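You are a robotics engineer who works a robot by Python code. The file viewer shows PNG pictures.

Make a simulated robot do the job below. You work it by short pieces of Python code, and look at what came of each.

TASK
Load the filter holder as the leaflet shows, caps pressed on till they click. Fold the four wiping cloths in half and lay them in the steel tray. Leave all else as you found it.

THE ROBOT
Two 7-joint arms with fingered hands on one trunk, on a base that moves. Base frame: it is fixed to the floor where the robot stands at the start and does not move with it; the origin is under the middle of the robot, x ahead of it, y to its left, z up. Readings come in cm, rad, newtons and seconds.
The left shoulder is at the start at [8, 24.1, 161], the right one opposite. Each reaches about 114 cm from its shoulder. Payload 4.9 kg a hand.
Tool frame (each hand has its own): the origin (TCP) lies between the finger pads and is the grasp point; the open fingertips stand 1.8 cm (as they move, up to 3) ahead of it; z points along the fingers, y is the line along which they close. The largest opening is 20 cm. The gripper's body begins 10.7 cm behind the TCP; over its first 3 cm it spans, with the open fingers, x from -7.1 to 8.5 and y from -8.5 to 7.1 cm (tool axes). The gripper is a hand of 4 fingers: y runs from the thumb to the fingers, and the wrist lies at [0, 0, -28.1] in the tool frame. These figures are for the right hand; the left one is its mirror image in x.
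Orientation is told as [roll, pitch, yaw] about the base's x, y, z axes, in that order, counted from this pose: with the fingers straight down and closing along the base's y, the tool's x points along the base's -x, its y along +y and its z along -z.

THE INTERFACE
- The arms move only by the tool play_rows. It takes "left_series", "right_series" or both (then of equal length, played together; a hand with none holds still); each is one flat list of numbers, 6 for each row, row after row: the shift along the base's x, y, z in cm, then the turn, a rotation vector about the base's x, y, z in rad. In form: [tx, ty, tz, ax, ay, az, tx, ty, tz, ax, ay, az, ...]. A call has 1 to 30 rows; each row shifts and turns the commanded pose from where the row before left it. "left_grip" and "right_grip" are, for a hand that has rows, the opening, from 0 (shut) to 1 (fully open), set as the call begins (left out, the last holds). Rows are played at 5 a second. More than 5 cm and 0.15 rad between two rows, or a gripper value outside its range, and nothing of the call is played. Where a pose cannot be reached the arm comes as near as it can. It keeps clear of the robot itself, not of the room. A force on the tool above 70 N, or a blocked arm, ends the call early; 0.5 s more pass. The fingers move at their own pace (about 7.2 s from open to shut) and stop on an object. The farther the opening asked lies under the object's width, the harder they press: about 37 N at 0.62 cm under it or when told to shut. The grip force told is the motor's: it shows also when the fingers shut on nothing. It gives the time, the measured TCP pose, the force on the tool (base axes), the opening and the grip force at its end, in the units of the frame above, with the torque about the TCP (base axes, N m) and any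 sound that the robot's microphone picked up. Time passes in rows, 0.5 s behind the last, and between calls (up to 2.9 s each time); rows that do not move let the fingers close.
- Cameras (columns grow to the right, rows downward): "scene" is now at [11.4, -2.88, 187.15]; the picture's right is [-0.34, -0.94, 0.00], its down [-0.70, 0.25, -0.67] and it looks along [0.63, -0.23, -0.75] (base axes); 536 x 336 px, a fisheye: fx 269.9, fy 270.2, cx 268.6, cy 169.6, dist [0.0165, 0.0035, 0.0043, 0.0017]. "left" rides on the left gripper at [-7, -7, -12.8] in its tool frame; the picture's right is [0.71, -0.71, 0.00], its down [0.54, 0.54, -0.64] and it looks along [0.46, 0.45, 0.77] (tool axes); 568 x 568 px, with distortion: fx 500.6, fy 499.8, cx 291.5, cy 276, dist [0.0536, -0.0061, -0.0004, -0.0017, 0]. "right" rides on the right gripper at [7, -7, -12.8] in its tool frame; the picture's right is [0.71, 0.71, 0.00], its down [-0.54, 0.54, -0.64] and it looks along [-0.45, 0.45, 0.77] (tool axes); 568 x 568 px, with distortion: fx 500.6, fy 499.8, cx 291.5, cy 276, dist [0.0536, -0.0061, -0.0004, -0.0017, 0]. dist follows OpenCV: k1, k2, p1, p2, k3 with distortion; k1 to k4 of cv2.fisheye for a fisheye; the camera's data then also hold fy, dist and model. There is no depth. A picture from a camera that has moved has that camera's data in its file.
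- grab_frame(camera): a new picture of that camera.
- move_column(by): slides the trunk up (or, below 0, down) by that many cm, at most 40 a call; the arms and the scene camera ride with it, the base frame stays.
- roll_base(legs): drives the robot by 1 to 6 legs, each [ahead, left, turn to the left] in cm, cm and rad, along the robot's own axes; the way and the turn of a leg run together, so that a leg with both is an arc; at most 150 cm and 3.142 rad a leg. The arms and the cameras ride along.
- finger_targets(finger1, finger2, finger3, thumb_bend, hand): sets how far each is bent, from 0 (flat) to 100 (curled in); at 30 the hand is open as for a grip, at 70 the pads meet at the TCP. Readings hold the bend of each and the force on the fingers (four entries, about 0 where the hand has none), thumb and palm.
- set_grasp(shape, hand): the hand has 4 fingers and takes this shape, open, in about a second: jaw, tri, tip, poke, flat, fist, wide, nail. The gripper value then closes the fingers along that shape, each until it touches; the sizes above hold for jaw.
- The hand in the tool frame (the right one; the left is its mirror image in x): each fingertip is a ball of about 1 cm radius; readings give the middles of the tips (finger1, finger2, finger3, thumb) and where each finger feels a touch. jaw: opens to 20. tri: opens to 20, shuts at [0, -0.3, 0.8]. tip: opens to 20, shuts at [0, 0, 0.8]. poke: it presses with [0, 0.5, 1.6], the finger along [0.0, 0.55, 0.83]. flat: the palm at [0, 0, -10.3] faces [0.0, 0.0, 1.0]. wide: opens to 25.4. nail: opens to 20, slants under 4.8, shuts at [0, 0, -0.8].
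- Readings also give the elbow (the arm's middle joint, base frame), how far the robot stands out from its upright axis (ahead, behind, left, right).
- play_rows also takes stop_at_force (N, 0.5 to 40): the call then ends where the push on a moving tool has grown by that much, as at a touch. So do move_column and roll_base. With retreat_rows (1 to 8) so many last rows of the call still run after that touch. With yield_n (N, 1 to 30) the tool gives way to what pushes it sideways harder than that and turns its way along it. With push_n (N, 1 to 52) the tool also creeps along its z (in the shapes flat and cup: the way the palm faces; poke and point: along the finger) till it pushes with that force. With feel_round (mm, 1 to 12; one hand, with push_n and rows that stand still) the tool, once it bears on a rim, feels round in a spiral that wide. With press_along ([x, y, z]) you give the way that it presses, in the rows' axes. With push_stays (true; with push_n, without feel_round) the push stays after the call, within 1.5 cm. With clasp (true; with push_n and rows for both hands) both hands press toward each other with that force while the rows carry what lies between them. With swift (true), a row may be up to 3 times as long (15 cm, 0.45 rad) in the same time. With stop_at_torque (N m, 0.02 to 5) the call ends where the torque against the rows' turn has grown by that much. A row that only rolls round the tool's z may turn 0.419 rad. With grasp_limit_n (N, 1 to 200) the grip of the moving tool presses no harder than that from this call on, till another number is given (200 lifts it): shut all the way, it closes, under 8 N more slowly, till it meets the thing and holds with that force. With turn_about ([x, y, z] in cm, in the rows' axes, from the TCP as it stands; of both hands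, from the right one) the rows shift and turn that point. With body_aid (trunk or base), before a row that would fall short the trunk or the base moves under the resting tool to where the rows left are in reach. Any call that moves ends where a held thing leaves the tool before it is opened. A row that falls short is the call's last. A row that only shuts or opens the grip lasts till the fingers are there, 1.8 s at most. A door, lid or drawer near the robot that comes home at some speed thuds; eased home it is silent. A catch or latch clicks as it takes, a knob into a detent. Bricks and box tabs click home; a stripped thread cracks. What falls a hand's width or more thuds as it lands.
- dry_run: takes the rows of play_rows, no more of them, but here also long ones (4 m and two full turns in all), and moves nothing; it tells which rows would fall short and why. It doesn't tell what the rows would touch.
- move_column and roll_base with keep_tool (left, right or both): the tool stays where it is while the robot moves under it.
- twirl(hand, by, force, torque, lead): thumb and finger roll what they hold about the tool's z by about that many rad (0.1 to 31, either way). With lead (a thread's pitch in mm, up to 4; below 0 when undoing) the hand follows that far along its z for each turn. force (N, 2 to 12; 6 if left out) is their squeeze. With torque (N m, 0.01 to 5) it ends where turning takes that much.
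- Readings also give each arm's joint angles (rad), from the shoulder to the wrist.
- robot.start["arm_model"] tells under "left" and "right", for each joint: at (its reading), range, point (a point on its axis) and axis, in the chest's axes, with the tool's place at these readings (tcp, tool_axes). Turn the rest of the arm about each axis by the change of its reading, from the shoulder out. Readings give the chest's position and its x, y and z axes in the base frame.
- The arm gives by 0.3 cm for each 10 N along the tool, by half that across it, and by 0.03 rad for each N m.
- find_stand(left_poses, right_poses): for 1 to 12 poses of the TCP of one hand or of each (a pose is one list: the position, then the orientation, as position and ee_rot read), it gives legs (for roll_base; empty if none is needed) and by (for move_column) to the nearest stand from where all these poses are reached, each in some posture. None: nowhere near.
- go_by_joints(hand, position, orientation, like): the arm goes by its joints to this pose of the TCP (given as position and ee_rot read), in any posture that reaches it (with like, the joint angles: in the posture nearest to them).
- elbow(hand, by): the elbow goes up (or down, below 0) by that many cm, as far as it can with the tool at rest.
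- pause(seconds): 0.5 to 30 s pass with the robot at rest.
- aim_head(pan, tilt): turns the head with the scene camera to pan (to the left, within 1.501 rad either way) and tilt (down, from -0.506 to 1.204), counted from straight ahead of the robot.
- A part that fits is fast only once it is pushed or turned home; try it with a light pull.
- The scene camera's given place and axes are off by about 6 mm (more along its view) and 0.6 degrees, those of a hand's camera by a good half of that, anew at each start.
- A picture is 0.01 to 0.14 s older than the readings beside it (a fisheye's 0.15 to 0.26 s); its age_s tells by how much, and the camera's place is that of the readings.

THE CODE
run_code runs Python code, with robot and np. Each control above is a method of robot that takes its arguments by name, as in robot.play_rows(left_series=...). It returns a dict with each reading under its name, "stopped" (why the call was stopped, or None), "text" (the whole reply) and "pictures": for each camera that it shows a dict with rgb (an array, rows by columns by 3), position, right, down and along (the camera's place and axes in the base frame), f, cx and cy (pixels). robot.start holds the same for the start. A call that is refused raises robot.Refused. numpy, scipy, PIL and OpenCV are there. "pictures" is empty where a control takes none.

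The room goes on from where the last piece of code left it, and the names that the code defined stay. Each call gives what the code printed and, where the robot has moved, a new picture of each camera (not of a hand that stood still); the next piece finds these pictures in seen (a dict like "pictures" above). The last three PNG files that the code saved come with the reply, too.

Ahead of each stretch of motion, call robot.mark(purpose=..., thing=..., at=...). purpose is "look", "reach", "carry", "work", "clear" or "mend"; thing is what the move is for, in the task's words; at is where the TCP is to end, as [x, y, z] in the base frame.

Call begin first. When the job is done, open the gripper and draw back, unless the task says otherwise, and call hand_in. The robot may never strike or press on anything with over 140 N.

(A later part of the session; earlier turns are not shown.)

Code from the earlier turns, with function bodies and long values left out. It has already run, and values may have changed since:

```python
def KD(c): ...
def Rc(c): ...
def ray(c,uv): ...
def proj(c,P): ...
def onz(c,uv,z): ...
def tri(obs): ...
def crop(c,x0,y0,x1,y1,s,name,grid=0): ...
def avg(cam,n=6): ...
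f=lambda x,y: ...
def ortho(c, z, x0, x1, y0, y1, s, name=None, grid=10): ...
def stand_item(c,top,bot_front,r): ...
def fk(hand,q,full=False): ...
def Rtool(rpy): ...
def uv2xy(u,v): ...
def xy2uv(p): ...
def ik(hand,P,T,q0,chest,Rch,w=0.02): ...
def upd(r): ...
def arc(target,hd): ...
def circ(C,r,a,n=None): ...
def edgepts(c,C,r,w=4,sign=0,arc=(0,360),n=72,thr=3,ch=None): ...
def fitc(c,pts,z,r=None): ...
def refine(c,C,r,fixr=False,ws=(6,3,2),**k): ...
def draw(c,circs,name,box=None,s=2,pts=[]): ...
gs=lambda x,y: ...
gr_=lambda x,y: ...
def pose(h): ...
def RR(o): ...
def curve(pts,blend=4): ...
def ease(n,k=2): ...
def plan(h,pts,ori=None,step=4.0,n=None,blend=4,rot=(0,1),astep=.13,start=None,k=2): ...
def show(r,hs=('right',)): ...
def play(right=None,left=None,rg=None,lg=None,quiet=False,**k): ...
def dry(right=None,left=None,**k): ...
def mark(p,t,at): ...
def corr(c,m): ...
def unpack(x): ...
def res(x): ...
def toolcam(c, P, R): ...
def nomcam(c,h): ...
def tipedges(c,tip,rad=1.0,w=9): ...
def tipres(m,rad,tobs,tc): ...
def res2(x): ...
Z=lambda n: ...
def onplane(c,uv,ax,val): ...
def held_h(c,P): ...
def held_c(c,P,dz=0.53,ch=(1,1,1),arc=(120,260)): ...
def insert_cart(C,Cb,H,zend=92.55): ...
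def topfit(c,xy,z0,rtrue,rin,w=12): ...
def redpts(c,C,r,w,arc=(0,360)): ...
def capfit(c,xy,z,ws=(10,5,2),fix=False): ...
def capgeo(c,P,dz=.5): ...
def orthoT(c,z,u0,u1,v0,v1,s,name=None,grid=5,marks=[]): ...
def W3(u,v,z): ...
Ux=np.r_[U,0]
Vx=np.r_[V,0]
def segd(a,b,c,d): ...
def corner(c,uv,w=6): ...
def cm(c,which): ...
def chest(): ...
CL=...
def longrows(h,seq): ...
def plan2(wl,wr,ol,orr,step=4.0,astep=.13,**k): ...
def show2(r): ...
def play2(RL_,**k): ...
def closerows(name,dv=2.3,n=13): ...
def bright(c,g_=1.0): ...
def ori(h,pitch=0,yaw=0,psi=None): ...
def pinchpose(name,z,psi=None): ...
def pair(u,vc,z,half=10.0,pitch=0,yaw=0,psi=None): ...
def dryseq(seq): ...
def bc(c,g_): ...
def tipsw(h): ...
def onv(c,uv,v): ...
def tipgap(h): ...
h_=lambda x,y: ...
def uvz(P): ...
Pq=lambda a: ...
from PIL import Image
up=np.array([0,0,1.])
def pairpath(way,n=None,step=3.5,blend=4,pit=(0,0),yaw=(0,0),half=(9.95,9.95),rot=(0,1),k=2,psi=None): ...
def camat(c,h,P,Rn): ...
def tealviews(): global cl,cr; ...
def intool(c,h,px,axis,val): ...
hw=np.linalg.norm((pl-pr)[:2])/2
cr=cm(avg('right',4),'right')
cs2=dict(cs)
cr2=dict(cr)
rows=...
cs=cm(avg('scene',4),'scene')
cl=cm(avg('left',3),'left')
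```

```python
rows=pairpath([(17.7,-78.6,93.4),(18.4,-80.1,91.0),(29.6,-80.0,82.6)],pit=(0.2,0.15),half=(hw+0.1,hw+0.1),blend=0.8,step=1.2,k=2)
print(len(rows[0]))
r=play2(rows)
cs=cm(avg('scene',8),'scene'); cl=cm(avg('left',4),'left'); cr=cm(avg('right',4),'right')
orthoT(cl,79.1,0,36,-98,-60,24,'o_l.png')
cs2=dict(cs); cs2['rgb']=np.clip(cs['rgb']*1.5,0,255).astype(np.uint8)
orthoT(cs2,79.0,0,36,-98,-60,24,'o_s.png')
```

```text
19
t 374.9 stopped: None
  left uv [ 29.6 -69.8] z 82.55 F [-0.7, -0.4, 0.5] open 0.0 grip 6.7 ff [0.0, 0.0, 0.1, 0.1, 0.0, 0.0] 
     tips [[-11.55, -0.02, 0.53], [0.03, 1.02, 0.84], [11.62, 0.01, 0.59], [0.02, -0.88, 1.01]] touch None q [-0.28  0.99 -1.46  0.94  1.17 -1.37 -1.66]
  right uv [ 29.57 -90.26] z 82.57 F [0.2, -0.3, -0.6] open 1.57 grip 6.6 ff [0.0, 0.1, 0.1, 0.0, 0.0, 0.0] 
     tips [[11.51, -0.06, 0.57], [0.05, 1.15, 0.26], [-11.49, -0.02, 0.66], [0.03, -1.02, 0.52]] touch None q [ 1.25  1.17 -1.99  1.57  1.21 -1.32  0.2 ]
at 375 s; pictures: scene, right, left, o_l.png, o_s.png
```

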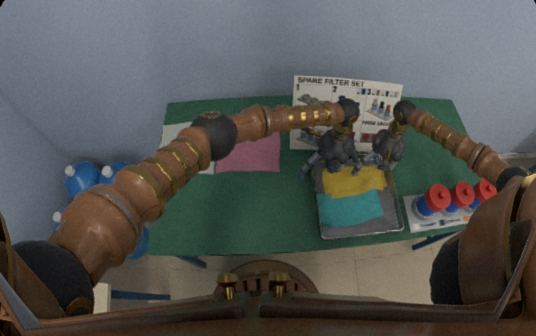

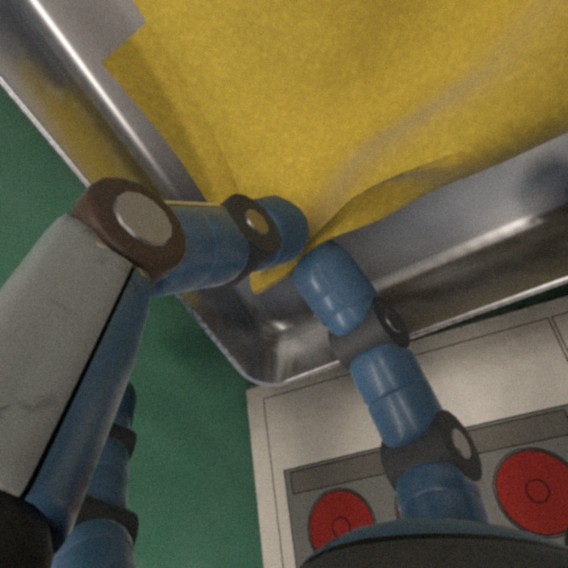

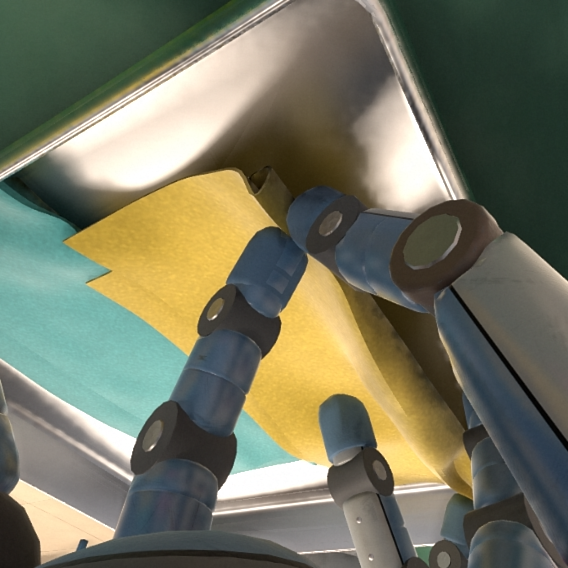

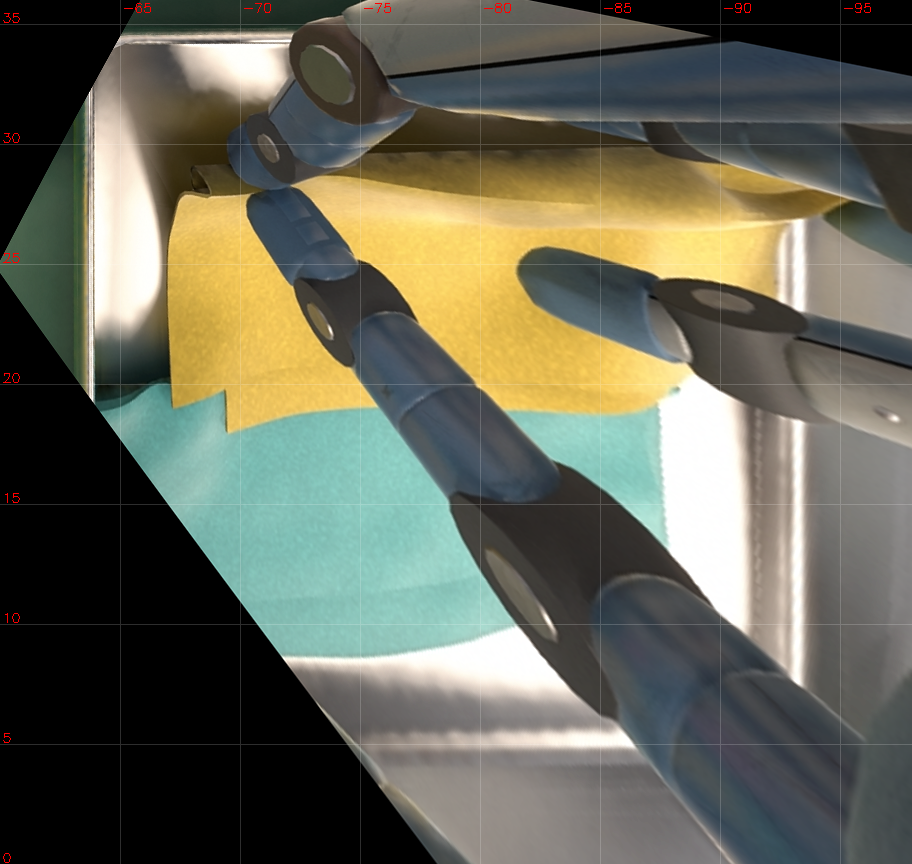

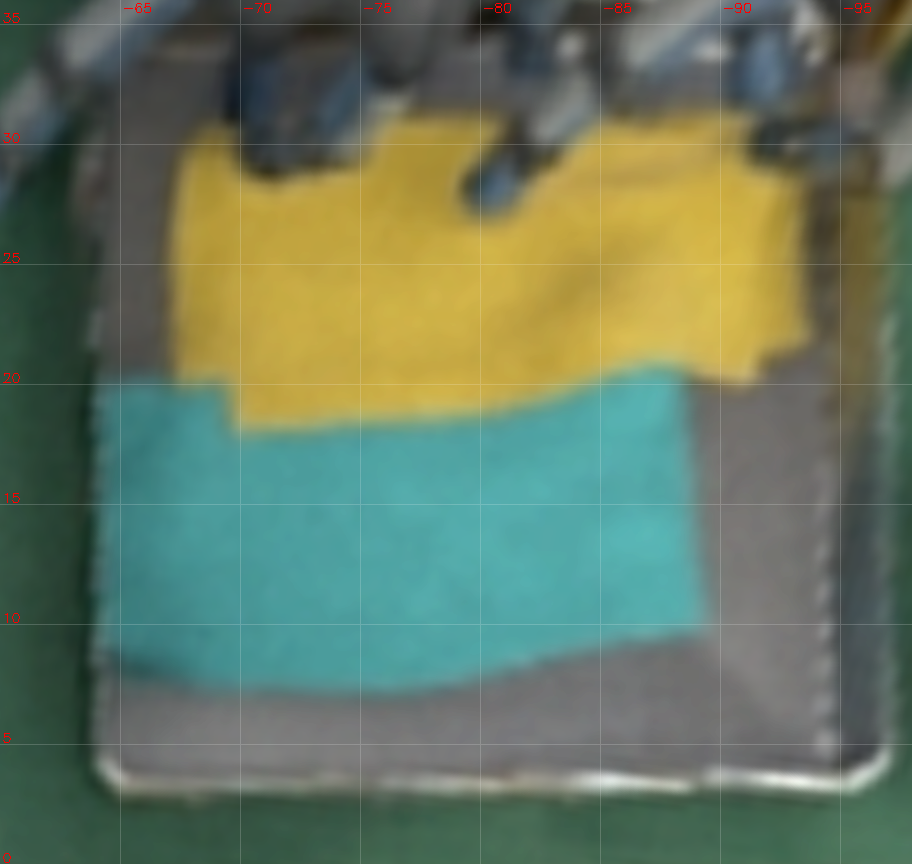

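```python
mark('clear','yellow wiping cloth',W3(29.5,-87,91))
rr=np.array([np.r_[du*Ux+dz*up+dv*Vx,-Vx*a] for du,dz,dv,a in ((0.08,0.05,0,0),(0.1,0.15,0,0),(0.12,0.3,0,0),(0.15,0.5,0,0),(0.15,0.9,0,0),(0.1,1.4,0,0.02),(0,1.8,0.1,0.03),(-0.1,1.8,0.5,0.03),(-0.2,1.2,0.9,0.03),(-0.2,0.5,0.8,0.02))])
r=play2((rr,rr),rg=4.8,lg=4.8)
cs=cm(avg('scene',8),'scene'); cl=cm(avg('left',4),'left'); cr=cm(avg('right',4),'right')
orthoT(cl,79.1,0,36,-98,-60,24,'o_l.png')
cs2=dict(cs); cs2['rgb']=np.clip(cs['rgb']*1.5,0,255).astype(np.uint8)
orthoT(cs2,79.0,0,36,-98,-60,24,'o_s.png')
```

```text
t 378.1 stopped: None
  left uv [ 29.78 -67.53] z 91.18 F [-0.6, -1.2, 0.8] open 4.83 grip 0.0 ff [0.0, 0.0, 0.0, 0.0, 0.1, 0.0] 
     tips [[-14.62, 0.03, -1.32], [0.0, 3.37, 0.77], [14.52, 0.07, -1.28], [0.06, -3.48, 0.81]] touch None q [-0.1   1.06 -1.53  1.32  1.07 -1.49 -1.44]
  right uv [ 29.72 -87.94] z 91.2 F [0.7, -1.1, -0.2] open 4.77 grip 0.0 ff [0.1, 0.0, 0.1, 0.0, 0.0, 0.0] 
     tips [[14.66, -0.05, -1.42], [0.0, 3.52, 0.8], [-14.55, -0.06, -1.36], [-0.03, -3.26, 0.84]] touch None q [ 1.35  1.25 -1.94  1.85  1.16 -1.34  0.35]
at 378 s; pictures: scene, right, left, o_l.png, o_s.png
```

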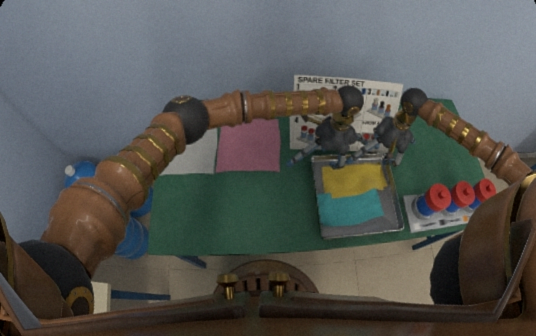

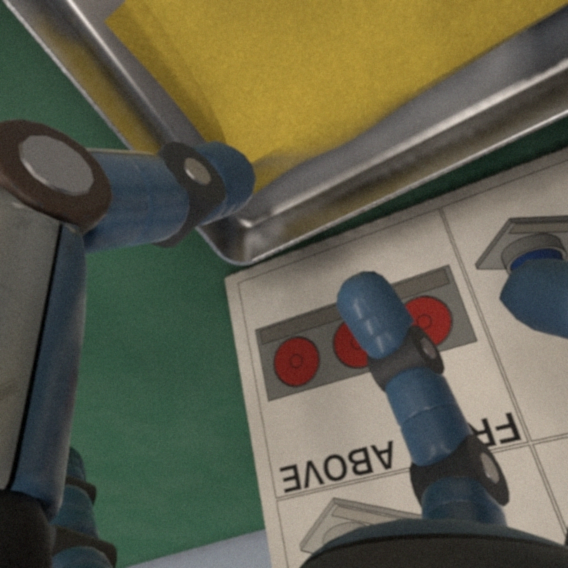

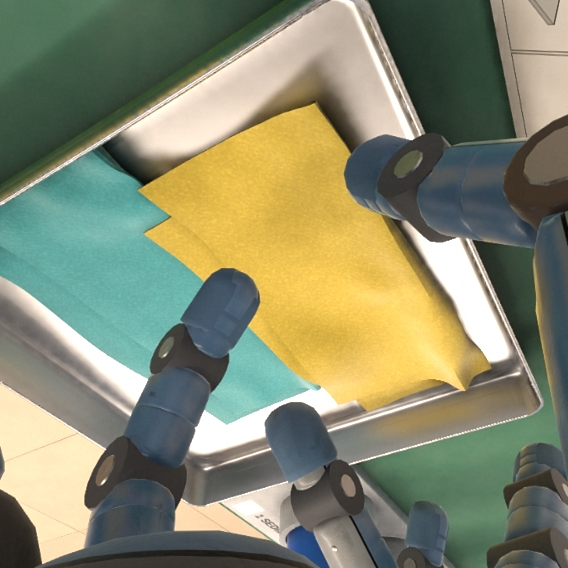

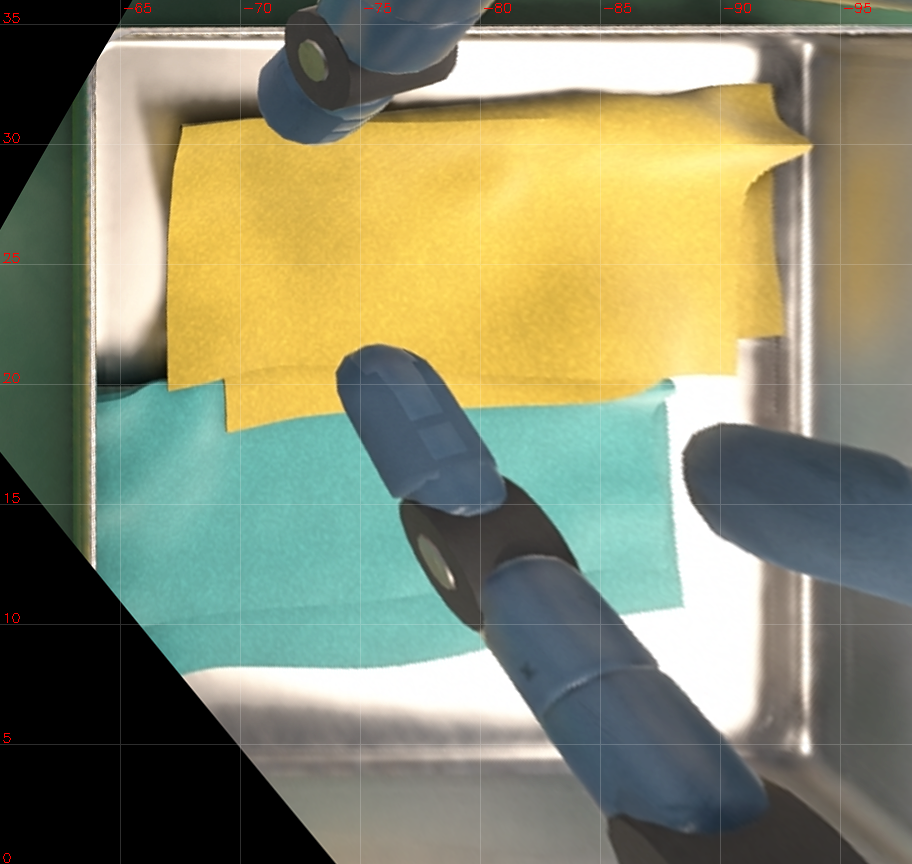

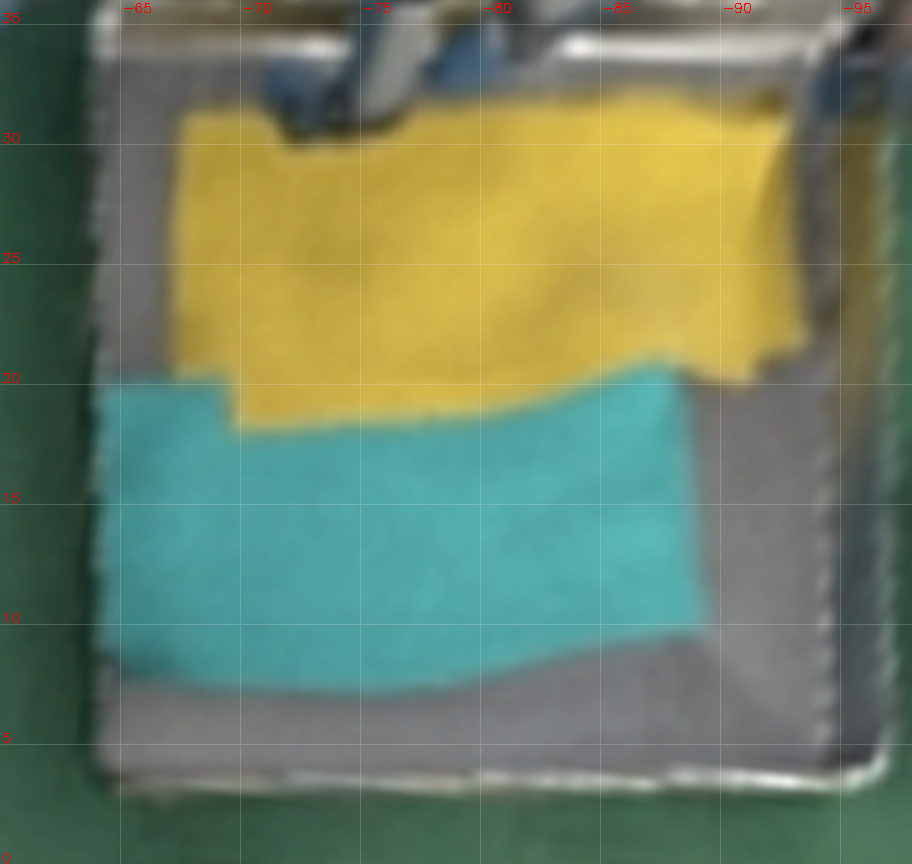

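```python
CL['white']=((43.5,-3.3),(43.6,-23.7))
PSI2=np.radians(11)
(PL,RL),(PR,RR_)=pinchpose('white',83.0,psi=PSI2)[0]
rows=plan2([W3(29.5,-17,91),PL+2.5*up-2*Ux-2*Vx,PL],[W3(29.5,-37.4,91),PR+2.5*up-2*Ux-2*Vx,PR],RL,RR_,step=4.2,blend=6,k=3)
pr=pose('right')[0]; print(np.round([uvz(p) for p in pr+np.cumsum(rows[0][:,:3],0)],1).tolist())
ext=np.array([[0,0,-3.1,0,0,0]])
dry(np.r_[rows[0],ext],np.r_[rows[1],ext])
cs=cm(avg('scene',10),'scene'); orthoT(cs,78.2,25,62,-58,5,16,'o_s.png')
```

```text
[[29.7, -86.9, 91.2], [29.7, -84.8, 91.2], [29.7, -81.7, 91.2], [29.7, -77.5, 91.2], [29.7, -73.3, 91.1], [29.6, -69.1, 91.1], [29.6, -64.9, 91.1], [29.6, -60.7, 91.1], [29.6, -56.5, 91.1], [29.6, -52.3, 91.1], [29.5, -48.1, 91.0], [29.5, -44.0, 91.0], [29.9, -39.8, 90.8], [31.5, -36.0, 90.1], [34.1, -33.0, 88.9], [37.0, -30.2, 87.6], [39.8, -27.4, 86.3], [41.8, -25.5, 84.9], [43.0, -24.3, 83.7], [43.6, -23.7, 83.0]]
dry: every row is in reach
left fingertips at the last pose, as now bent (base frame): [[91.8, 33.4, 81.2], [93.3, 18.5, 79.1], [101.4, 5.8, 81.3], [99.8, 20.7, 79.2]]
right fingertips at the last pose, as now bent (base frame): [[94.7, 13.2, 81.3], [102.8, 0.6, 79.1], [104.3, -14.3, 81.3], [96.4, -1.6, 79.1]]
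at 378 s; pictures: scene, o_s.png
```

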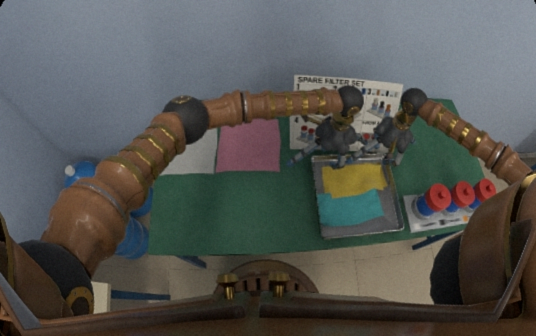

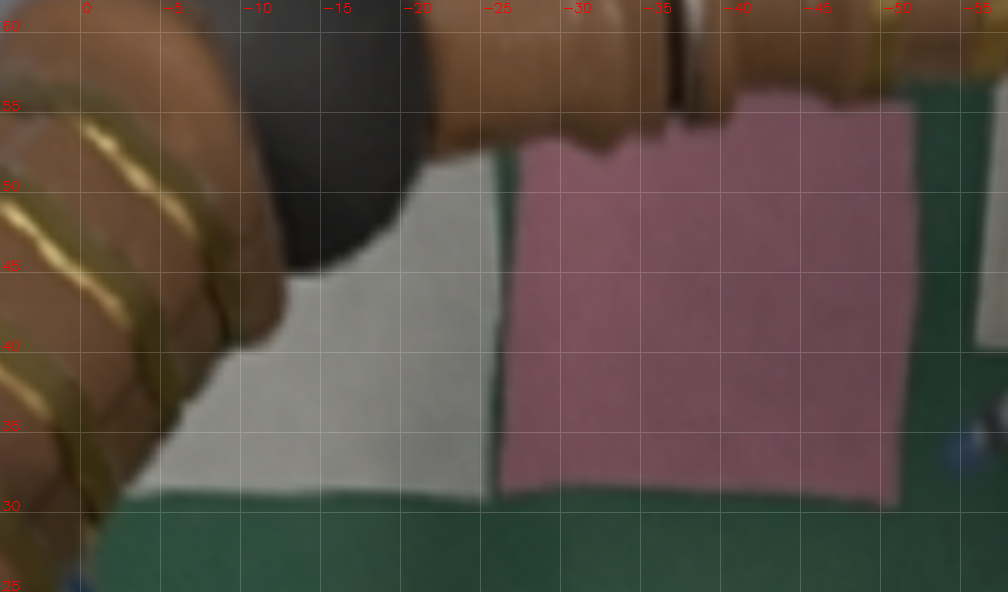

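```python
(PL,RL),(PR,RR_)=pinchpose('white',80.55,psi=PSI2)[0]
rows=plan2([W3(29.5,-17,91),PL+4*up-0.8*Ux-0.8*Vx,PL],[W3(29.5,-37.4,91),PR+4*up-0.8*Ux-0.8*Vx,PR],RL,RR_,step=4.2,blend=5,k=4)
print(len(rows[0]))
mark('reach','white wiping cloth',PR)
r=play2(rows)
cl=cm(avg('left',3),'left'); cr=cm(avg('right',4),'right')
orthoT(cl,78.2,26,60,-32,5,20,'o_l.png'); orthoT(cr,78.2,26,60,-32,5,20,'o_r.png')
for h in('left','right'): print(h,np.round([uvz(t) for t in tipsw(h)],2).tolist())
```

```text
22
t 383.5 stopped: None
  left uv [43.55 -3.21] z 80.58 F [-0.6, -0.4, 1.2] open 4.83 grip 0.0 ff [0.0, 0.0, 0.0, 0.1, 0.0, 0.0] 
     tips [[-14.62, 0.03, -1.32], [0.0, 3.37, 0.77], [14.52, 0.07, -1.28], [0.06, -3.48, 0.81]] touch None q [ 0.96  1.12 -1.89  1.32  1.18 -1.18 -2.43]
  right uv [ 43.68 -23.69] z 80.48 F [0.3, 0.0, -0.1] open 4.69 grip 0.2 ff [0.1, 0.0, 0.0, 0.1, 0.1, 0.0] 
     tips [[14.66, -0.05, -1.42], [0.01, 3.42, 0.76], [-14.55, -0.06, -1.36], [-0.03, -3.26, 0.84]] touch None q [-0.24  1.02 -1.43  0.7   1.1  -1.24  0.78]
left [[40.64, 11.12, 81.9], [40.24, -3.87, 79.82], [46.34, -17.46, 81.86], [46.97, -2.58, 79.76]]
right [[40.74, -9.33, 81.93], [47.03, -23.0, 79.72], [46.5, -37.97, 81.81], [40.49, -24.36, 79.64]]
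at 384 s; pictures: scene, right, left, o_l.png, o_r.png
```

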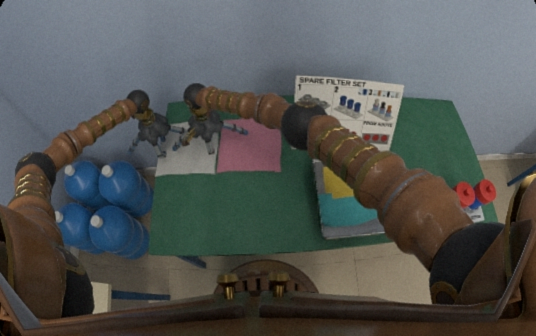

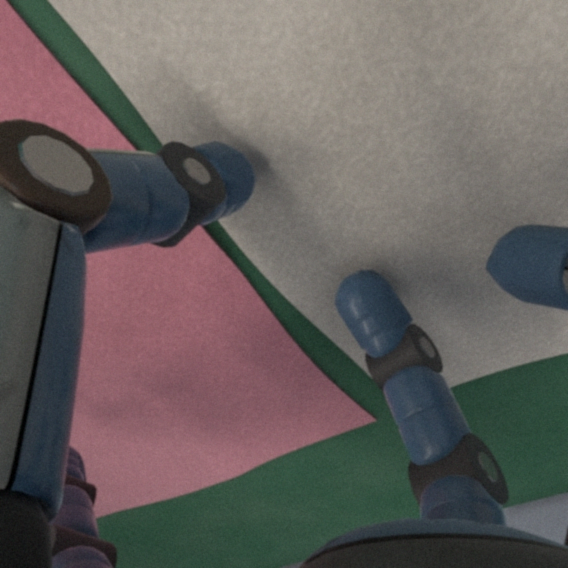

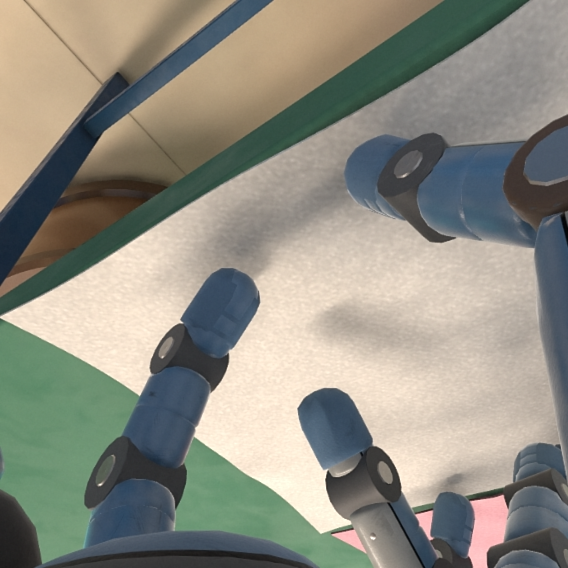

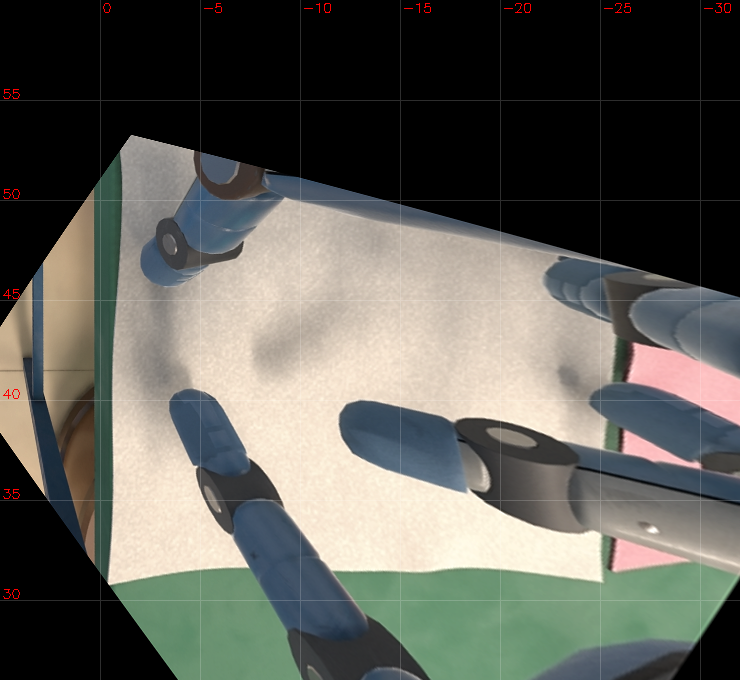

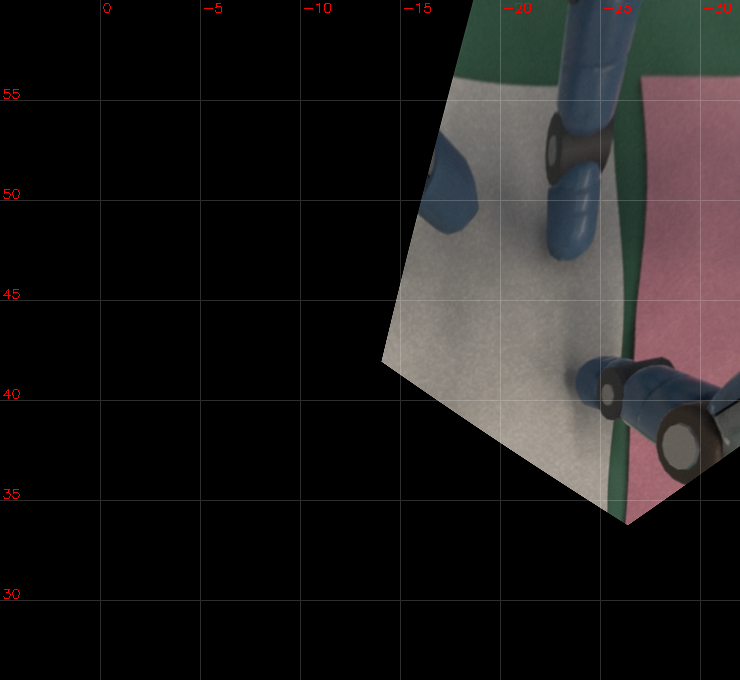

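```python
rr=np.r_[np.tile(np.r_[-0.08*Ux,0,0,0],(4,1)),[[0,0,-0.1,0,0,0]]*2]; lr=np.r_[np.tile(np.r_[-0.02*Ux,0,0,0],(4,1)),[[0,0,-0.14,0,0,0]]*2]
r=play2((rr,lr),rg=2.6,lg=2.6)
r=play2((Z(7),Z(7)),push_n=5)
for h in('left','right'): print(h,np.round([uvz(t) for t in tipsw(h)],2).tolist())
```

```text
t 386.6 stopped: None
  left uv [43.44 -3.2 ] z 80.3 F [-0.3, -0.9, 0.8] open 2.53 grip 0.1 ff [0.1, 0.0, 0.0, 0.1, 0.1, 0.0] 
     tips [[-14.62, 0.03, -1.32], [0.01, 2.16, 0.87], [14.42, -0.05, -1.12], [0.01, -2.34, 0.83]] touch None q [ 0.96  1.12 -1.89  1.31  1.18 -1.17 -2.44]
  right uv [ 43.4  -23.71] z 80.31 F [0.2, -0.1, -1.1] open 2.54 grip 0.0 ff [0.0, 0.1, 0.0, 0.0, 0.1, 0.1] 
     tips [[14.57, 0.04, -1.28], [-0.07, 2.2, 0.92], [-14.62, -0.04, -1.34], [0.0, -2.3, 0.74]] touch None q [-0.24  1.02 -1.43  0.71  1.09 -1.24  0.79]
t 388.2 stopped: None
  left uv [43.49 -3.2 ] z 80.02 F [0.6, -0.7, 4.9] open 2.64 grip 0.1 ff [0.0, 0.0, 0.0, 0.0, 0.0, 0.0] 
     tips [[-14.62, 0.03, -1.32], [-0.07, 2.28, 0.83], [14.42, -0.05, -1.12], [-0.08, -2.23, 0.81]] touch None q [ 0.96  1.11 -1.89  1.3   1.18 -1.17 -2.44]
  right uv [ 43.35 -23.74] z 79.99 F [-0.3, -1.0, 4.4] open 2.64 grip 0.2 ff [0.0, 0.0, 0.1, 0.0, 0.0, 0.0] 
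     tips [[14.57, 0.04, -1.28], [-0.08, 2.31, 0.75], [-14.62, -0.04, -1.34], [0.0, -2.3, 0.74]] touch None q [-0.25  1.01 -1.42  0.68  1.1  -1.23  0.77]
left [[40.58, 11.12, 81.37], [41.24, -3.58, 79.19], [46.38, -17.33, 81.11], [45.66, -2.68, 79.21]]
right [[40.52, -9.45, 81.27], [45.63, -23.36, 79.23], [46.2, -38.08, 81.33], [41.09, -24.2, 79.26]]
at 388 s; pictures: scene, right, left
```

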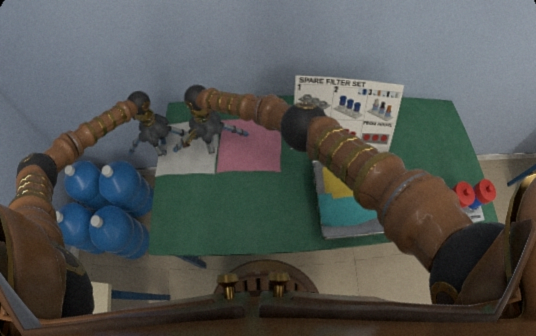

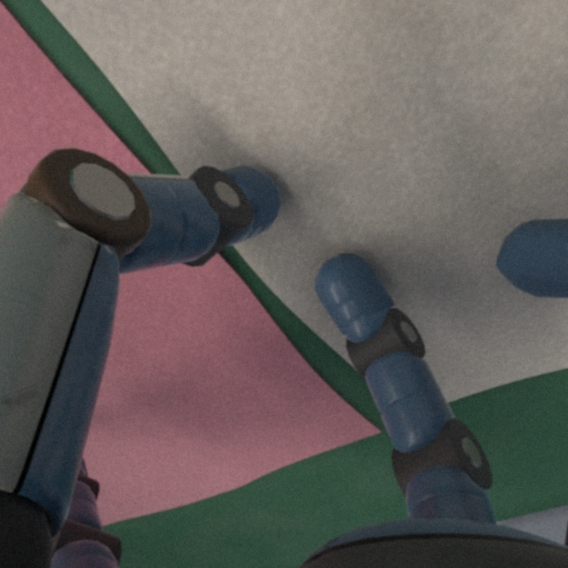

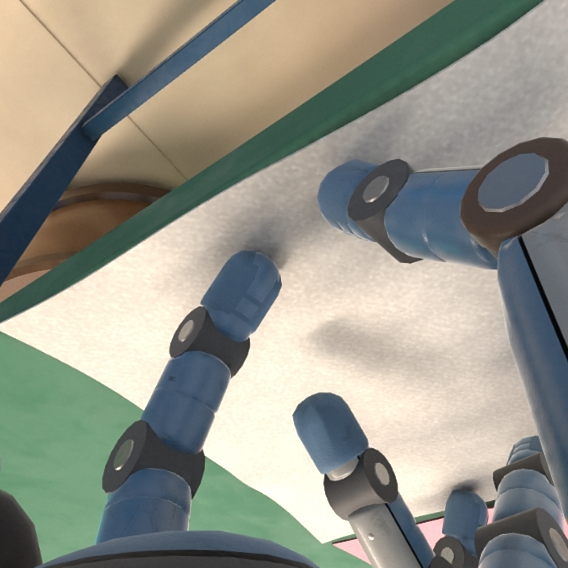

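```python
mark('work','white wiping cloth',pose('right')[0])
rr=np.r_[np.tile([0,0,-0.01,0,0,0],(2,1)),Z(8)]
r=play2((rr,rr),rg=0,lg=0,grasp_limit_n=7)
for h in('left','right'): print(h,tipgap(h),np.round([uvz(t) for t in tipsw(h)],2).tolist())
```

```text
t 390.4 stopped: stopped in row 1 (left hand): the held thing left the tool; the commanded pose is now the measured one
  left uv [43.42 -3.22] z 80.15 F [-2.4, -1.4, 6.9] open 0.0 grip 0.0 ff [0.0, 0.1, 0.0, 0.0, 0.0, 0.0] 
     tips [[-14.62, 0.03, -1.32], [0.03, 0.3, 0.97], [14.42, 0.06, -1.21], [0.07, -1.24, 0.99]] touch None q [ 0.96  1.11 -1.89  1.3   1.18 -1.17 -2.44]
  right uv [ 43.2  -23.69] z 80.08 F [1.0, 0.2, 0.1] open 0.21 grip 6.9 ff [0.0, 0.1, 0.1, 0.0, 0.1, 0.1] 
     tips [[13.38, 0.0, -0.25], [-0.02, 1.5, 0.71], [-13.51, 0.03, -0.38], [0.0, -0.13, 0.65]] touch None q [-0.24  1.01 -1.42  0.7   1.09 -1.23  0.78]
  > stopped in row 1 (left hand): the held thing left the tool; the commanded pose is now the measured one
left 1.5406492138056607 [[40.51, 11.11, 81.5], [43.12, -3.31, 79.18], [46.2, -17.37, 81.33], [44.64, -3.04, 79.16]]
right 1.6312265323982442 [[40.55, -10.57, 80.36], [44.67, -23.41, 79.37], [45.89, -36.93, 80.43], [43.07, -23.71, 79.43]]
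at 390 s; pictures: scene, right, left
```

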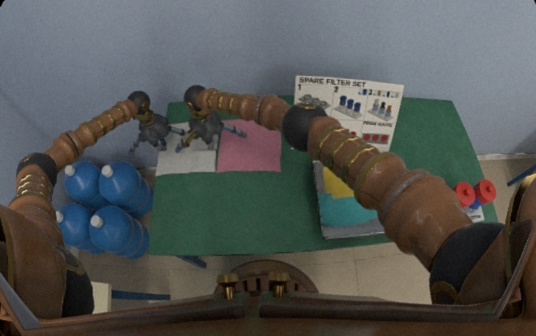

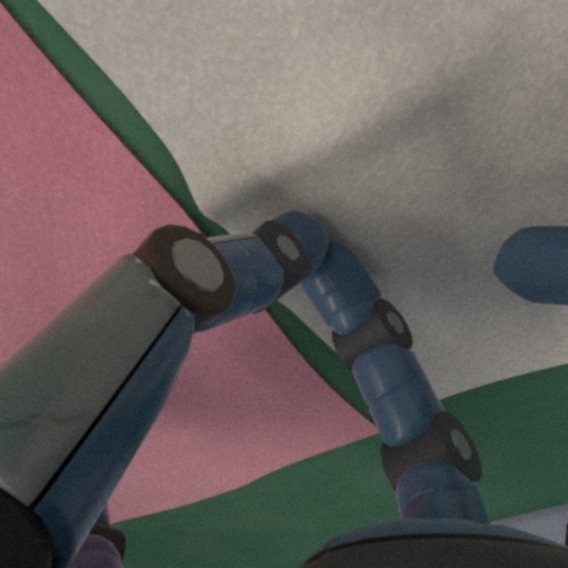

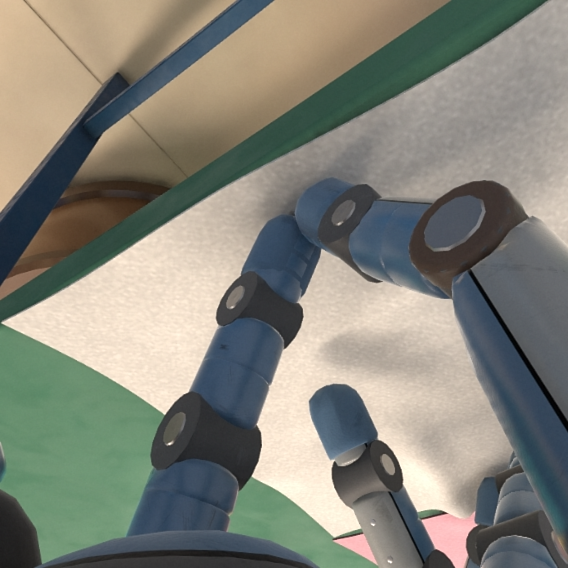

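```python
mark('mend','white wiping cloth',W3(43.5,-23.7,80.0))
(PL,RL),(PR,RR_)=[(W3(43.75,-3.35,80.35),ori('left',0,0,PSI2)),(W3(43.55,-23.65,80.35),ori('right',0,0,PSI2))]
pl=pose('left')[0]; pr=pose('right')[0]
def hop(p,P,Rv):
    zs=np.array([0.6,1.1,1.4,1.5,1.5,1.5,1.5,1.5,1.5,1.3,0.9,0.5,0.2,0.0]); s=np.linspace(0,1,len(zs)+1)[1:]
    Q=p+(P-p)*s[:,None]+zs[:,None]*up
    return np.c_[np.diff(np.r_[[p],Q],axis=0),np.tile(Rv/len(zs),(len(zs),1))]
rr=hop(pr,PR,(RR_*pose('right')[1].inv()).as_rotvec()); lr=hop(pl,PL,(RL*pose('left')[1].inv()).as_rotvec())
r=play2((rr[:2],lr[:2]))
r=play2((rr[2:],lr[2:]),rg=6,lg=6)
r=play2((Z(7),Z(7)),push_n=5)
for h in('left','right'): print(h,np.round([uvz(t) for t in tipsw(h)],2).tolist())
```

```text
t 391.2 stopped: None
  left uv [43.44 -3.23] z 80.98 F [-2.1, 0.4, -1.3] open 0.0 grip 7.1 ff [0.0, 0.1, 0.0, 0.0, 0.0, 0.0] 
     tips [[-13.62, 0.01, -0.52], [0.04, 0.4, 0.97], [13.3, 0.01, -0.32], [0.02, -1.0, 1.01]] touch None q [ 0.96  1.12 -1.89  1.33  1.18 -1.18 -2.43]
  right uv [ 43.33 -23.73] z 81.17 F [-0.4, -0.5, -0.7] open 0.0 grip 2.9 ff [0.0, 0.0, 0.0, 0.1, 0.0, 0.1] 
     tips [[14.54, -0.05, -1.36], [0.06, 1.16, 1.07], [-14.59, -0.01, -1.28], [0.03, -0.5, 0.96]] touch None q [-0.22  1.02 -1.43  0.75  1.08 -1.26  0.8 ]
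t 394.4 stopped: None
  left uv [43.67 -3.33] z 80.07 F [-0.3, 1.2, 2.4] open 5.86 grip 0.1 ff [0.0, 0.1, 0.0, 0.1, 0.0, 0.0] 
     tips [[-14.62, -0.02, -1.27], [-0.05, 3.89, 0.74], [14.62, -0.03, -1.3], [0.01, -3.99, 0.81]] touch None q [ 0.95  1.11 -1.89  1.3   1.18 -1.18 -2.45]
  right uv [ 43.56 -23.6 ] z 80.3 F [-0.2, -1.2, 1.5] open 5.89 grip 0.1 ff [0.1, 0.1, 0.1, 0.0, 0.1, 0.0] 
     tips [[14.54, -0.05, -1.36], [-0.04, 4.02, 0.81], [-14.59, -0.01, -1.28], [0.11, -3.87, 0.71]] touch None q [-0.25  1.01 -1.41  0.68  1.09 -1.24  0.78]
t 396.3 stopped: None
  left uv [43.69 -3.31] z 80.01 F [-1.0, 0.5, 4.2] open 6.24 grip 0.0 ff [0.0, 0.1, 0.0, 0.0, 0.0, 0.1] 
     tips [[-14.62, -0.02, -1.27], [0.13, 4.04, 0.72], [14.62, -0.03, -1.3], [0.01, -3.99, 0.81]] touch None q [ 0.95  1.11 -1.89  1.29  1.18 -1.17 -2.45]
  right uv [ 43.6  -23.58] z 79.98 F [0.6, -1.0, 3.8] open 6.1 grip 0.1 ff [0.0, 0.0, 0.1, 0.0, 0.0, 0.1] 
     tips [[14.54, -0.05, -1.36], [0.04, 3.93, 0.77], [-14.59, -0.01, -1.28], [0.0, -4.01, 0.86]] touch None q [-0.26  1.01 -1.4   0.66  1.09 -1.23  0.77]
left [[40.94, 11.05, 81.28], [39.74, -4.2, 79.3], [46.48, -17.66, 81.31], [47.6, -2.56, 79.19]]
right [[40.78, -9.32, 81.37], [47.44, -22.79, 79.2], [46.37, -37.91, 81.23], [39.66, -24.35, 79.13]]
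at 396 s; pictures: scene, right, left
```

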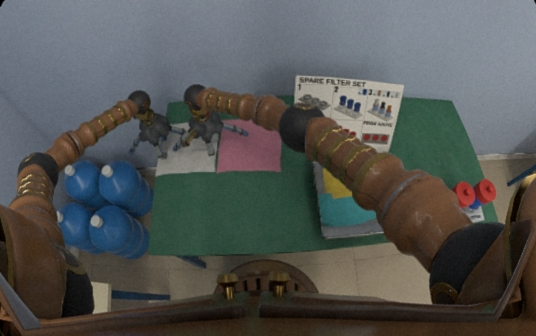

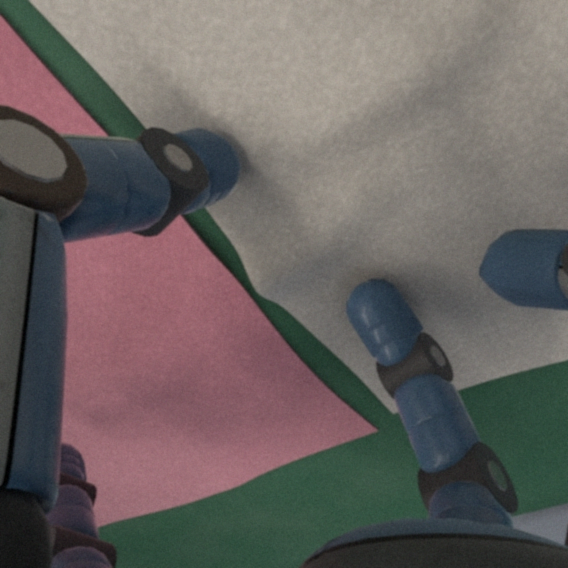

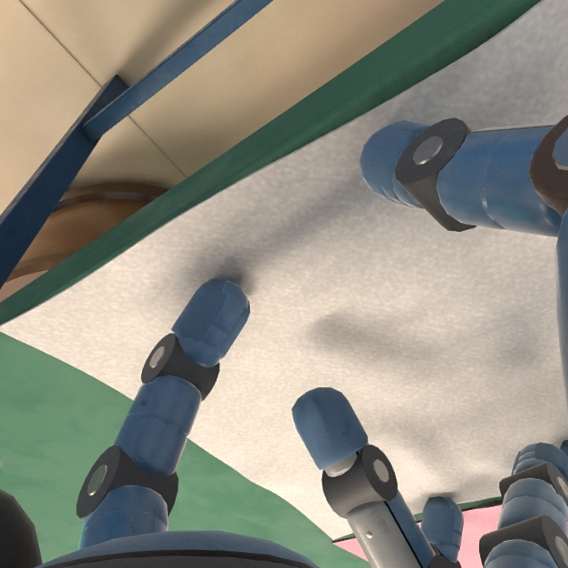

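```python
mark('work','white wiping cloth',pose('right')[0])
rr=np.r_[np.tile([0,0,0.02,0,0,0],(2,1)),Z(8)]; lr=np.r_[np.tile([0,0,0.01,0,0,0],(2,1)),Z(8)]
r=play2((rr,lr),rg=1.3,lg=1.3,grasp_limit_n=7)
for h in('left','right'): print(h,tipgap(h),np.round([uvz(t) for t in tipsw(h)],2).tolist())
```

```text
t 398.7 stopped: stopped in row 1 (left hand): the held thing left the tool; the commanded pose is now the measured one
  left uv [43.81 -3.36] z 80.04 F [-0.3, 0.3, 0.9] open 1.58 grip 7.2 ff [0.1, 0.1, 0.0, 0.1, 0.1, 0.1] 
     tips [[-14.02, -0.06, -0.83], [0.03, 1.14, 0.38], [13.97, -0.07, -0.72], [-0.01, -1.35, 0.57]] touch None q [ 0.95  1.11 -1.88  1.3   1.17 -1.17 -2.45]
  right uv [ 43.56 -23.61] z 79.83 F [0.0, 0.1, 1.0] open 2.22 grip 6.9 ff [0.1, 0.0, 0.1, 0.0, 0.0, 0.0] 
     tips [[12.61, -0.08, 0.1], [0.07, 1.38, 0.36], [-12.54, -0.07, 0.03], [0.03, -1.16, 0.56]] touch None q [-0.26  1.01 -1.4   0.67  1.09 -1.23  0.77]
  > stopped in row 1 (left hand): the held thing left the tool; the commanded pose is now the measured one
left 2.4975588081164375 [[41.2, 10.42, 80.84], [42.7, -3.6, 79.66], [46.53, -17.06, 80.79], [45.14, -3.09, 79.47]]
right 2.5481758181098884 [[41.08, -11.25, 79.73], [44.9, -23.28, 79.46], [45.88, -35.93, 79.8], [42.41, -23.8, 79.28]]
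at 399 s; pictures: scene, right, left
```

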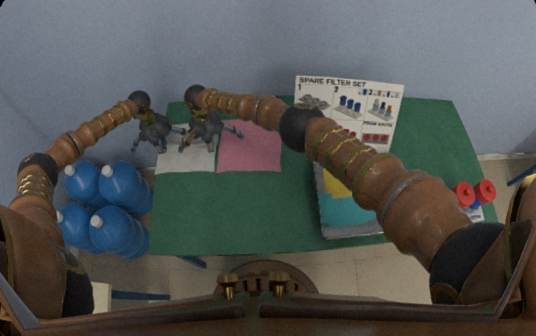

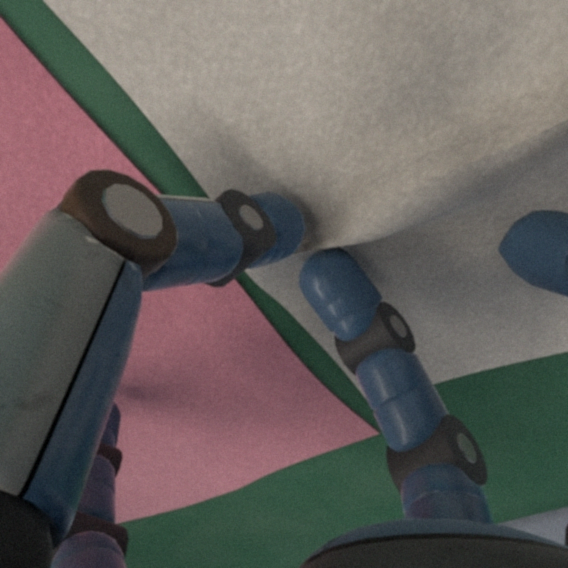

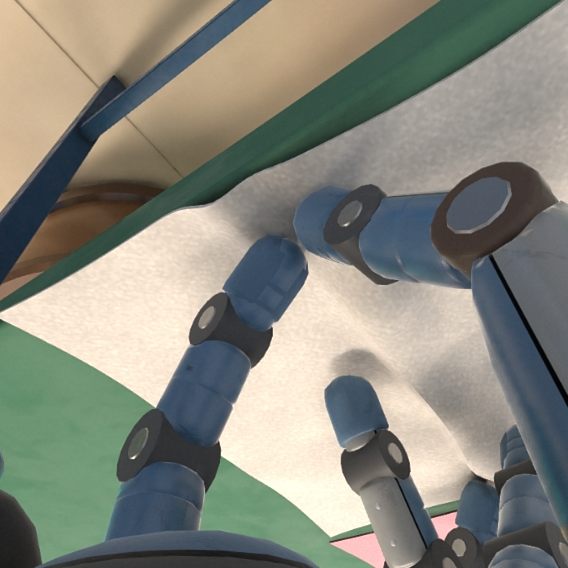

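```python
cl=cm(avg('left',4),'left'); cr=cm(avg('right',4),'right')
orthoT(cl,78.2,26,60,-32,5,22,'o_l.png'); orthoT(cr,78.2,26,60,-32,5,22,'o_r.png')
Image.fromarray(cl['rgb'][120:360,130:430]).resize((1050,840),Image.LANCZOS).save('zl.png')
```

```text
at 399 s; pictures: o_l.png, o_r.png, zl.png
```

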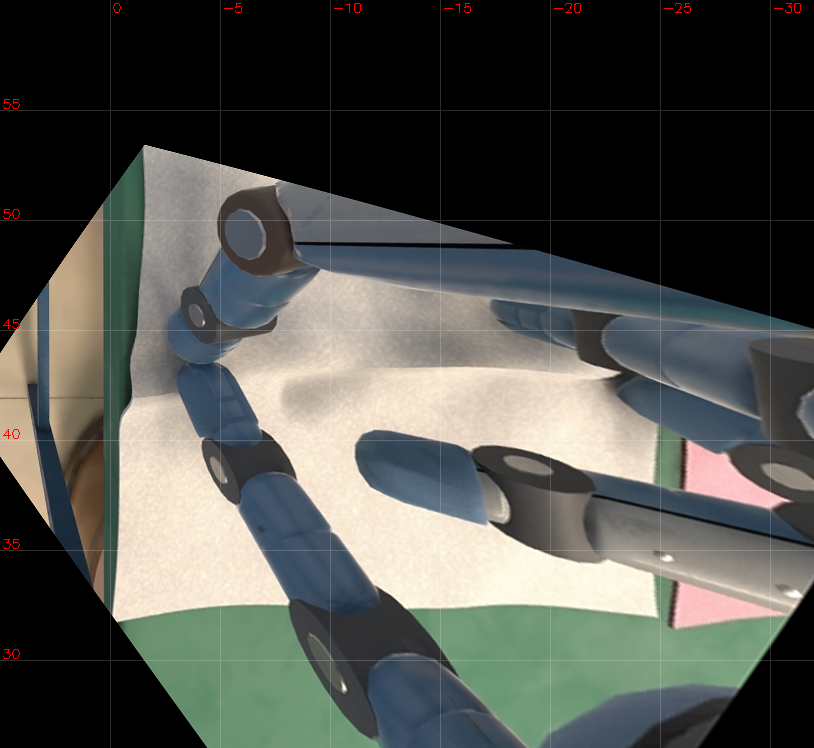

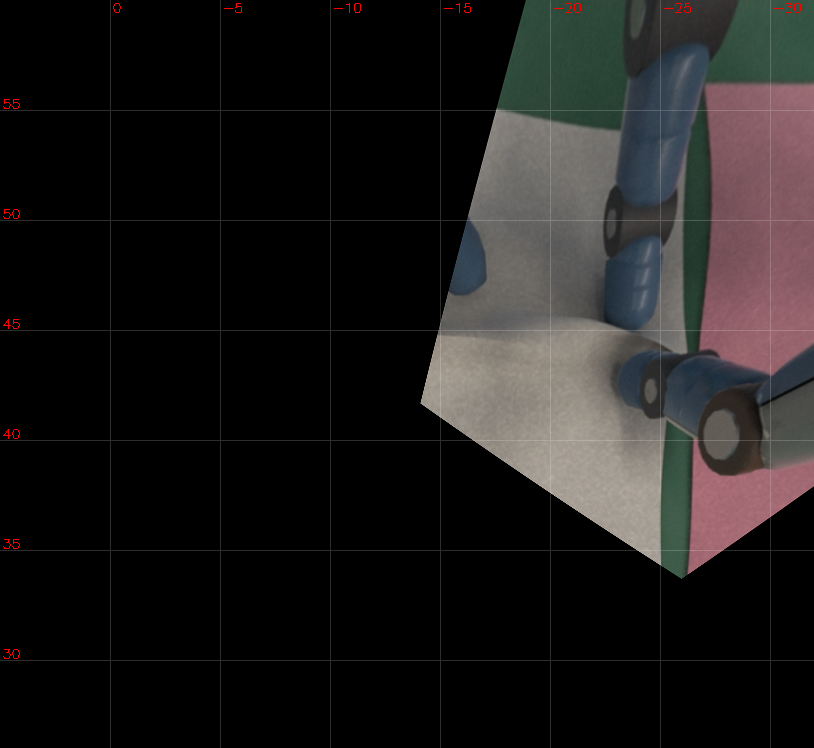

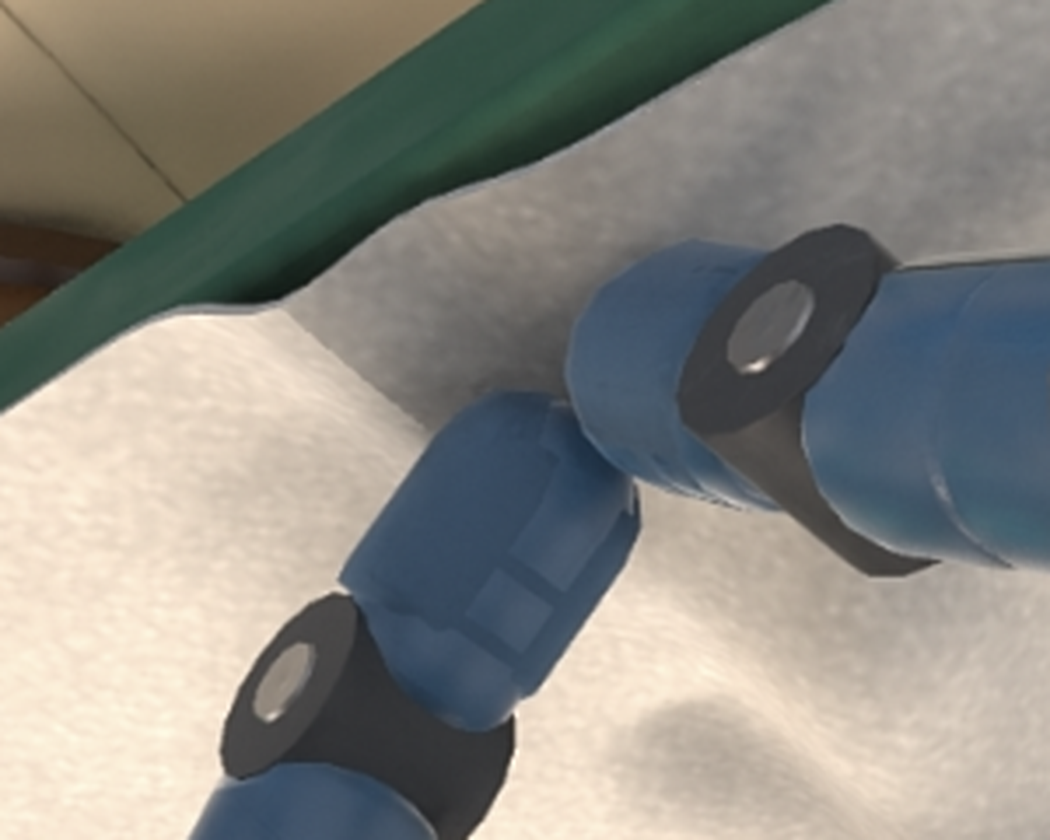

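```python
mark('mend','white wiping cloth',W3(43.6,-3.4,80.0))
rr=np.r_[np.tile([0,0,-0.02,0,0,0],(3,1)),Z(6)]
lr=np.array([[0,0,dz,0,0,0] for dz in(0.6,0.7,0.5,0.3,0.1,0,0,0,0)])
r=play2((rr,lr),rg=0,lg=7,grasp_limit_n=7)
for h in('left','right'): print(h,tipgap(h),np.round([uvz(t) for t in tipsw(h)],2).tolist())
```

```text
t 401.2 stopped: None
  left uv [43.8  -3.35] z 82.24 F [-0.3, -0.3, 0.4] open 7.06 grip 0.0 ff [0.1, 0.1, 0.1, 0.0, 0.0, 0.0] 
     tips [[-14.61, 0.0, -1.27], [-0.01, 4.48, 0.78], [14.6, 0.05, -1.32], [-0.04, -4.38, 0.82]] touch None q [ 0.97  1.13 -1.87  1.35  1.18 -1.2  -2.43]
  right uv [ 43.55 -23.64] z 79.79 F [0.3, 0.5, 1.0] open 1.22 grip 6.8 ff [0.0, 0.1, 0.1, 0.0, 0.1, 0.0] 
     tips [[11.57, 0.03, 0.61], [-0.02, 1.08, 0.34], [-11.6, 0.02, 0.77], [-0.02, -0.94, 0.48]] touch None q [-0.26  1.01 -1.4   0.67  1.09 -1.23  0.77]
left 8.86014108239818 [[41.04, 10.99, 83.48], [39.4, -4.19, 81.45], [46.51, -17.7, 83.59], [48.1, -2.49, 81.43]]
right 2.0248456731316584 [[41.37, -12.27, 79.18], [44.61, -23.45, 79.45], [45.78, -35.02, 79.02], [42.63, -23.84, 79.31]]
at 401 s; pictures: scene, right, left
```

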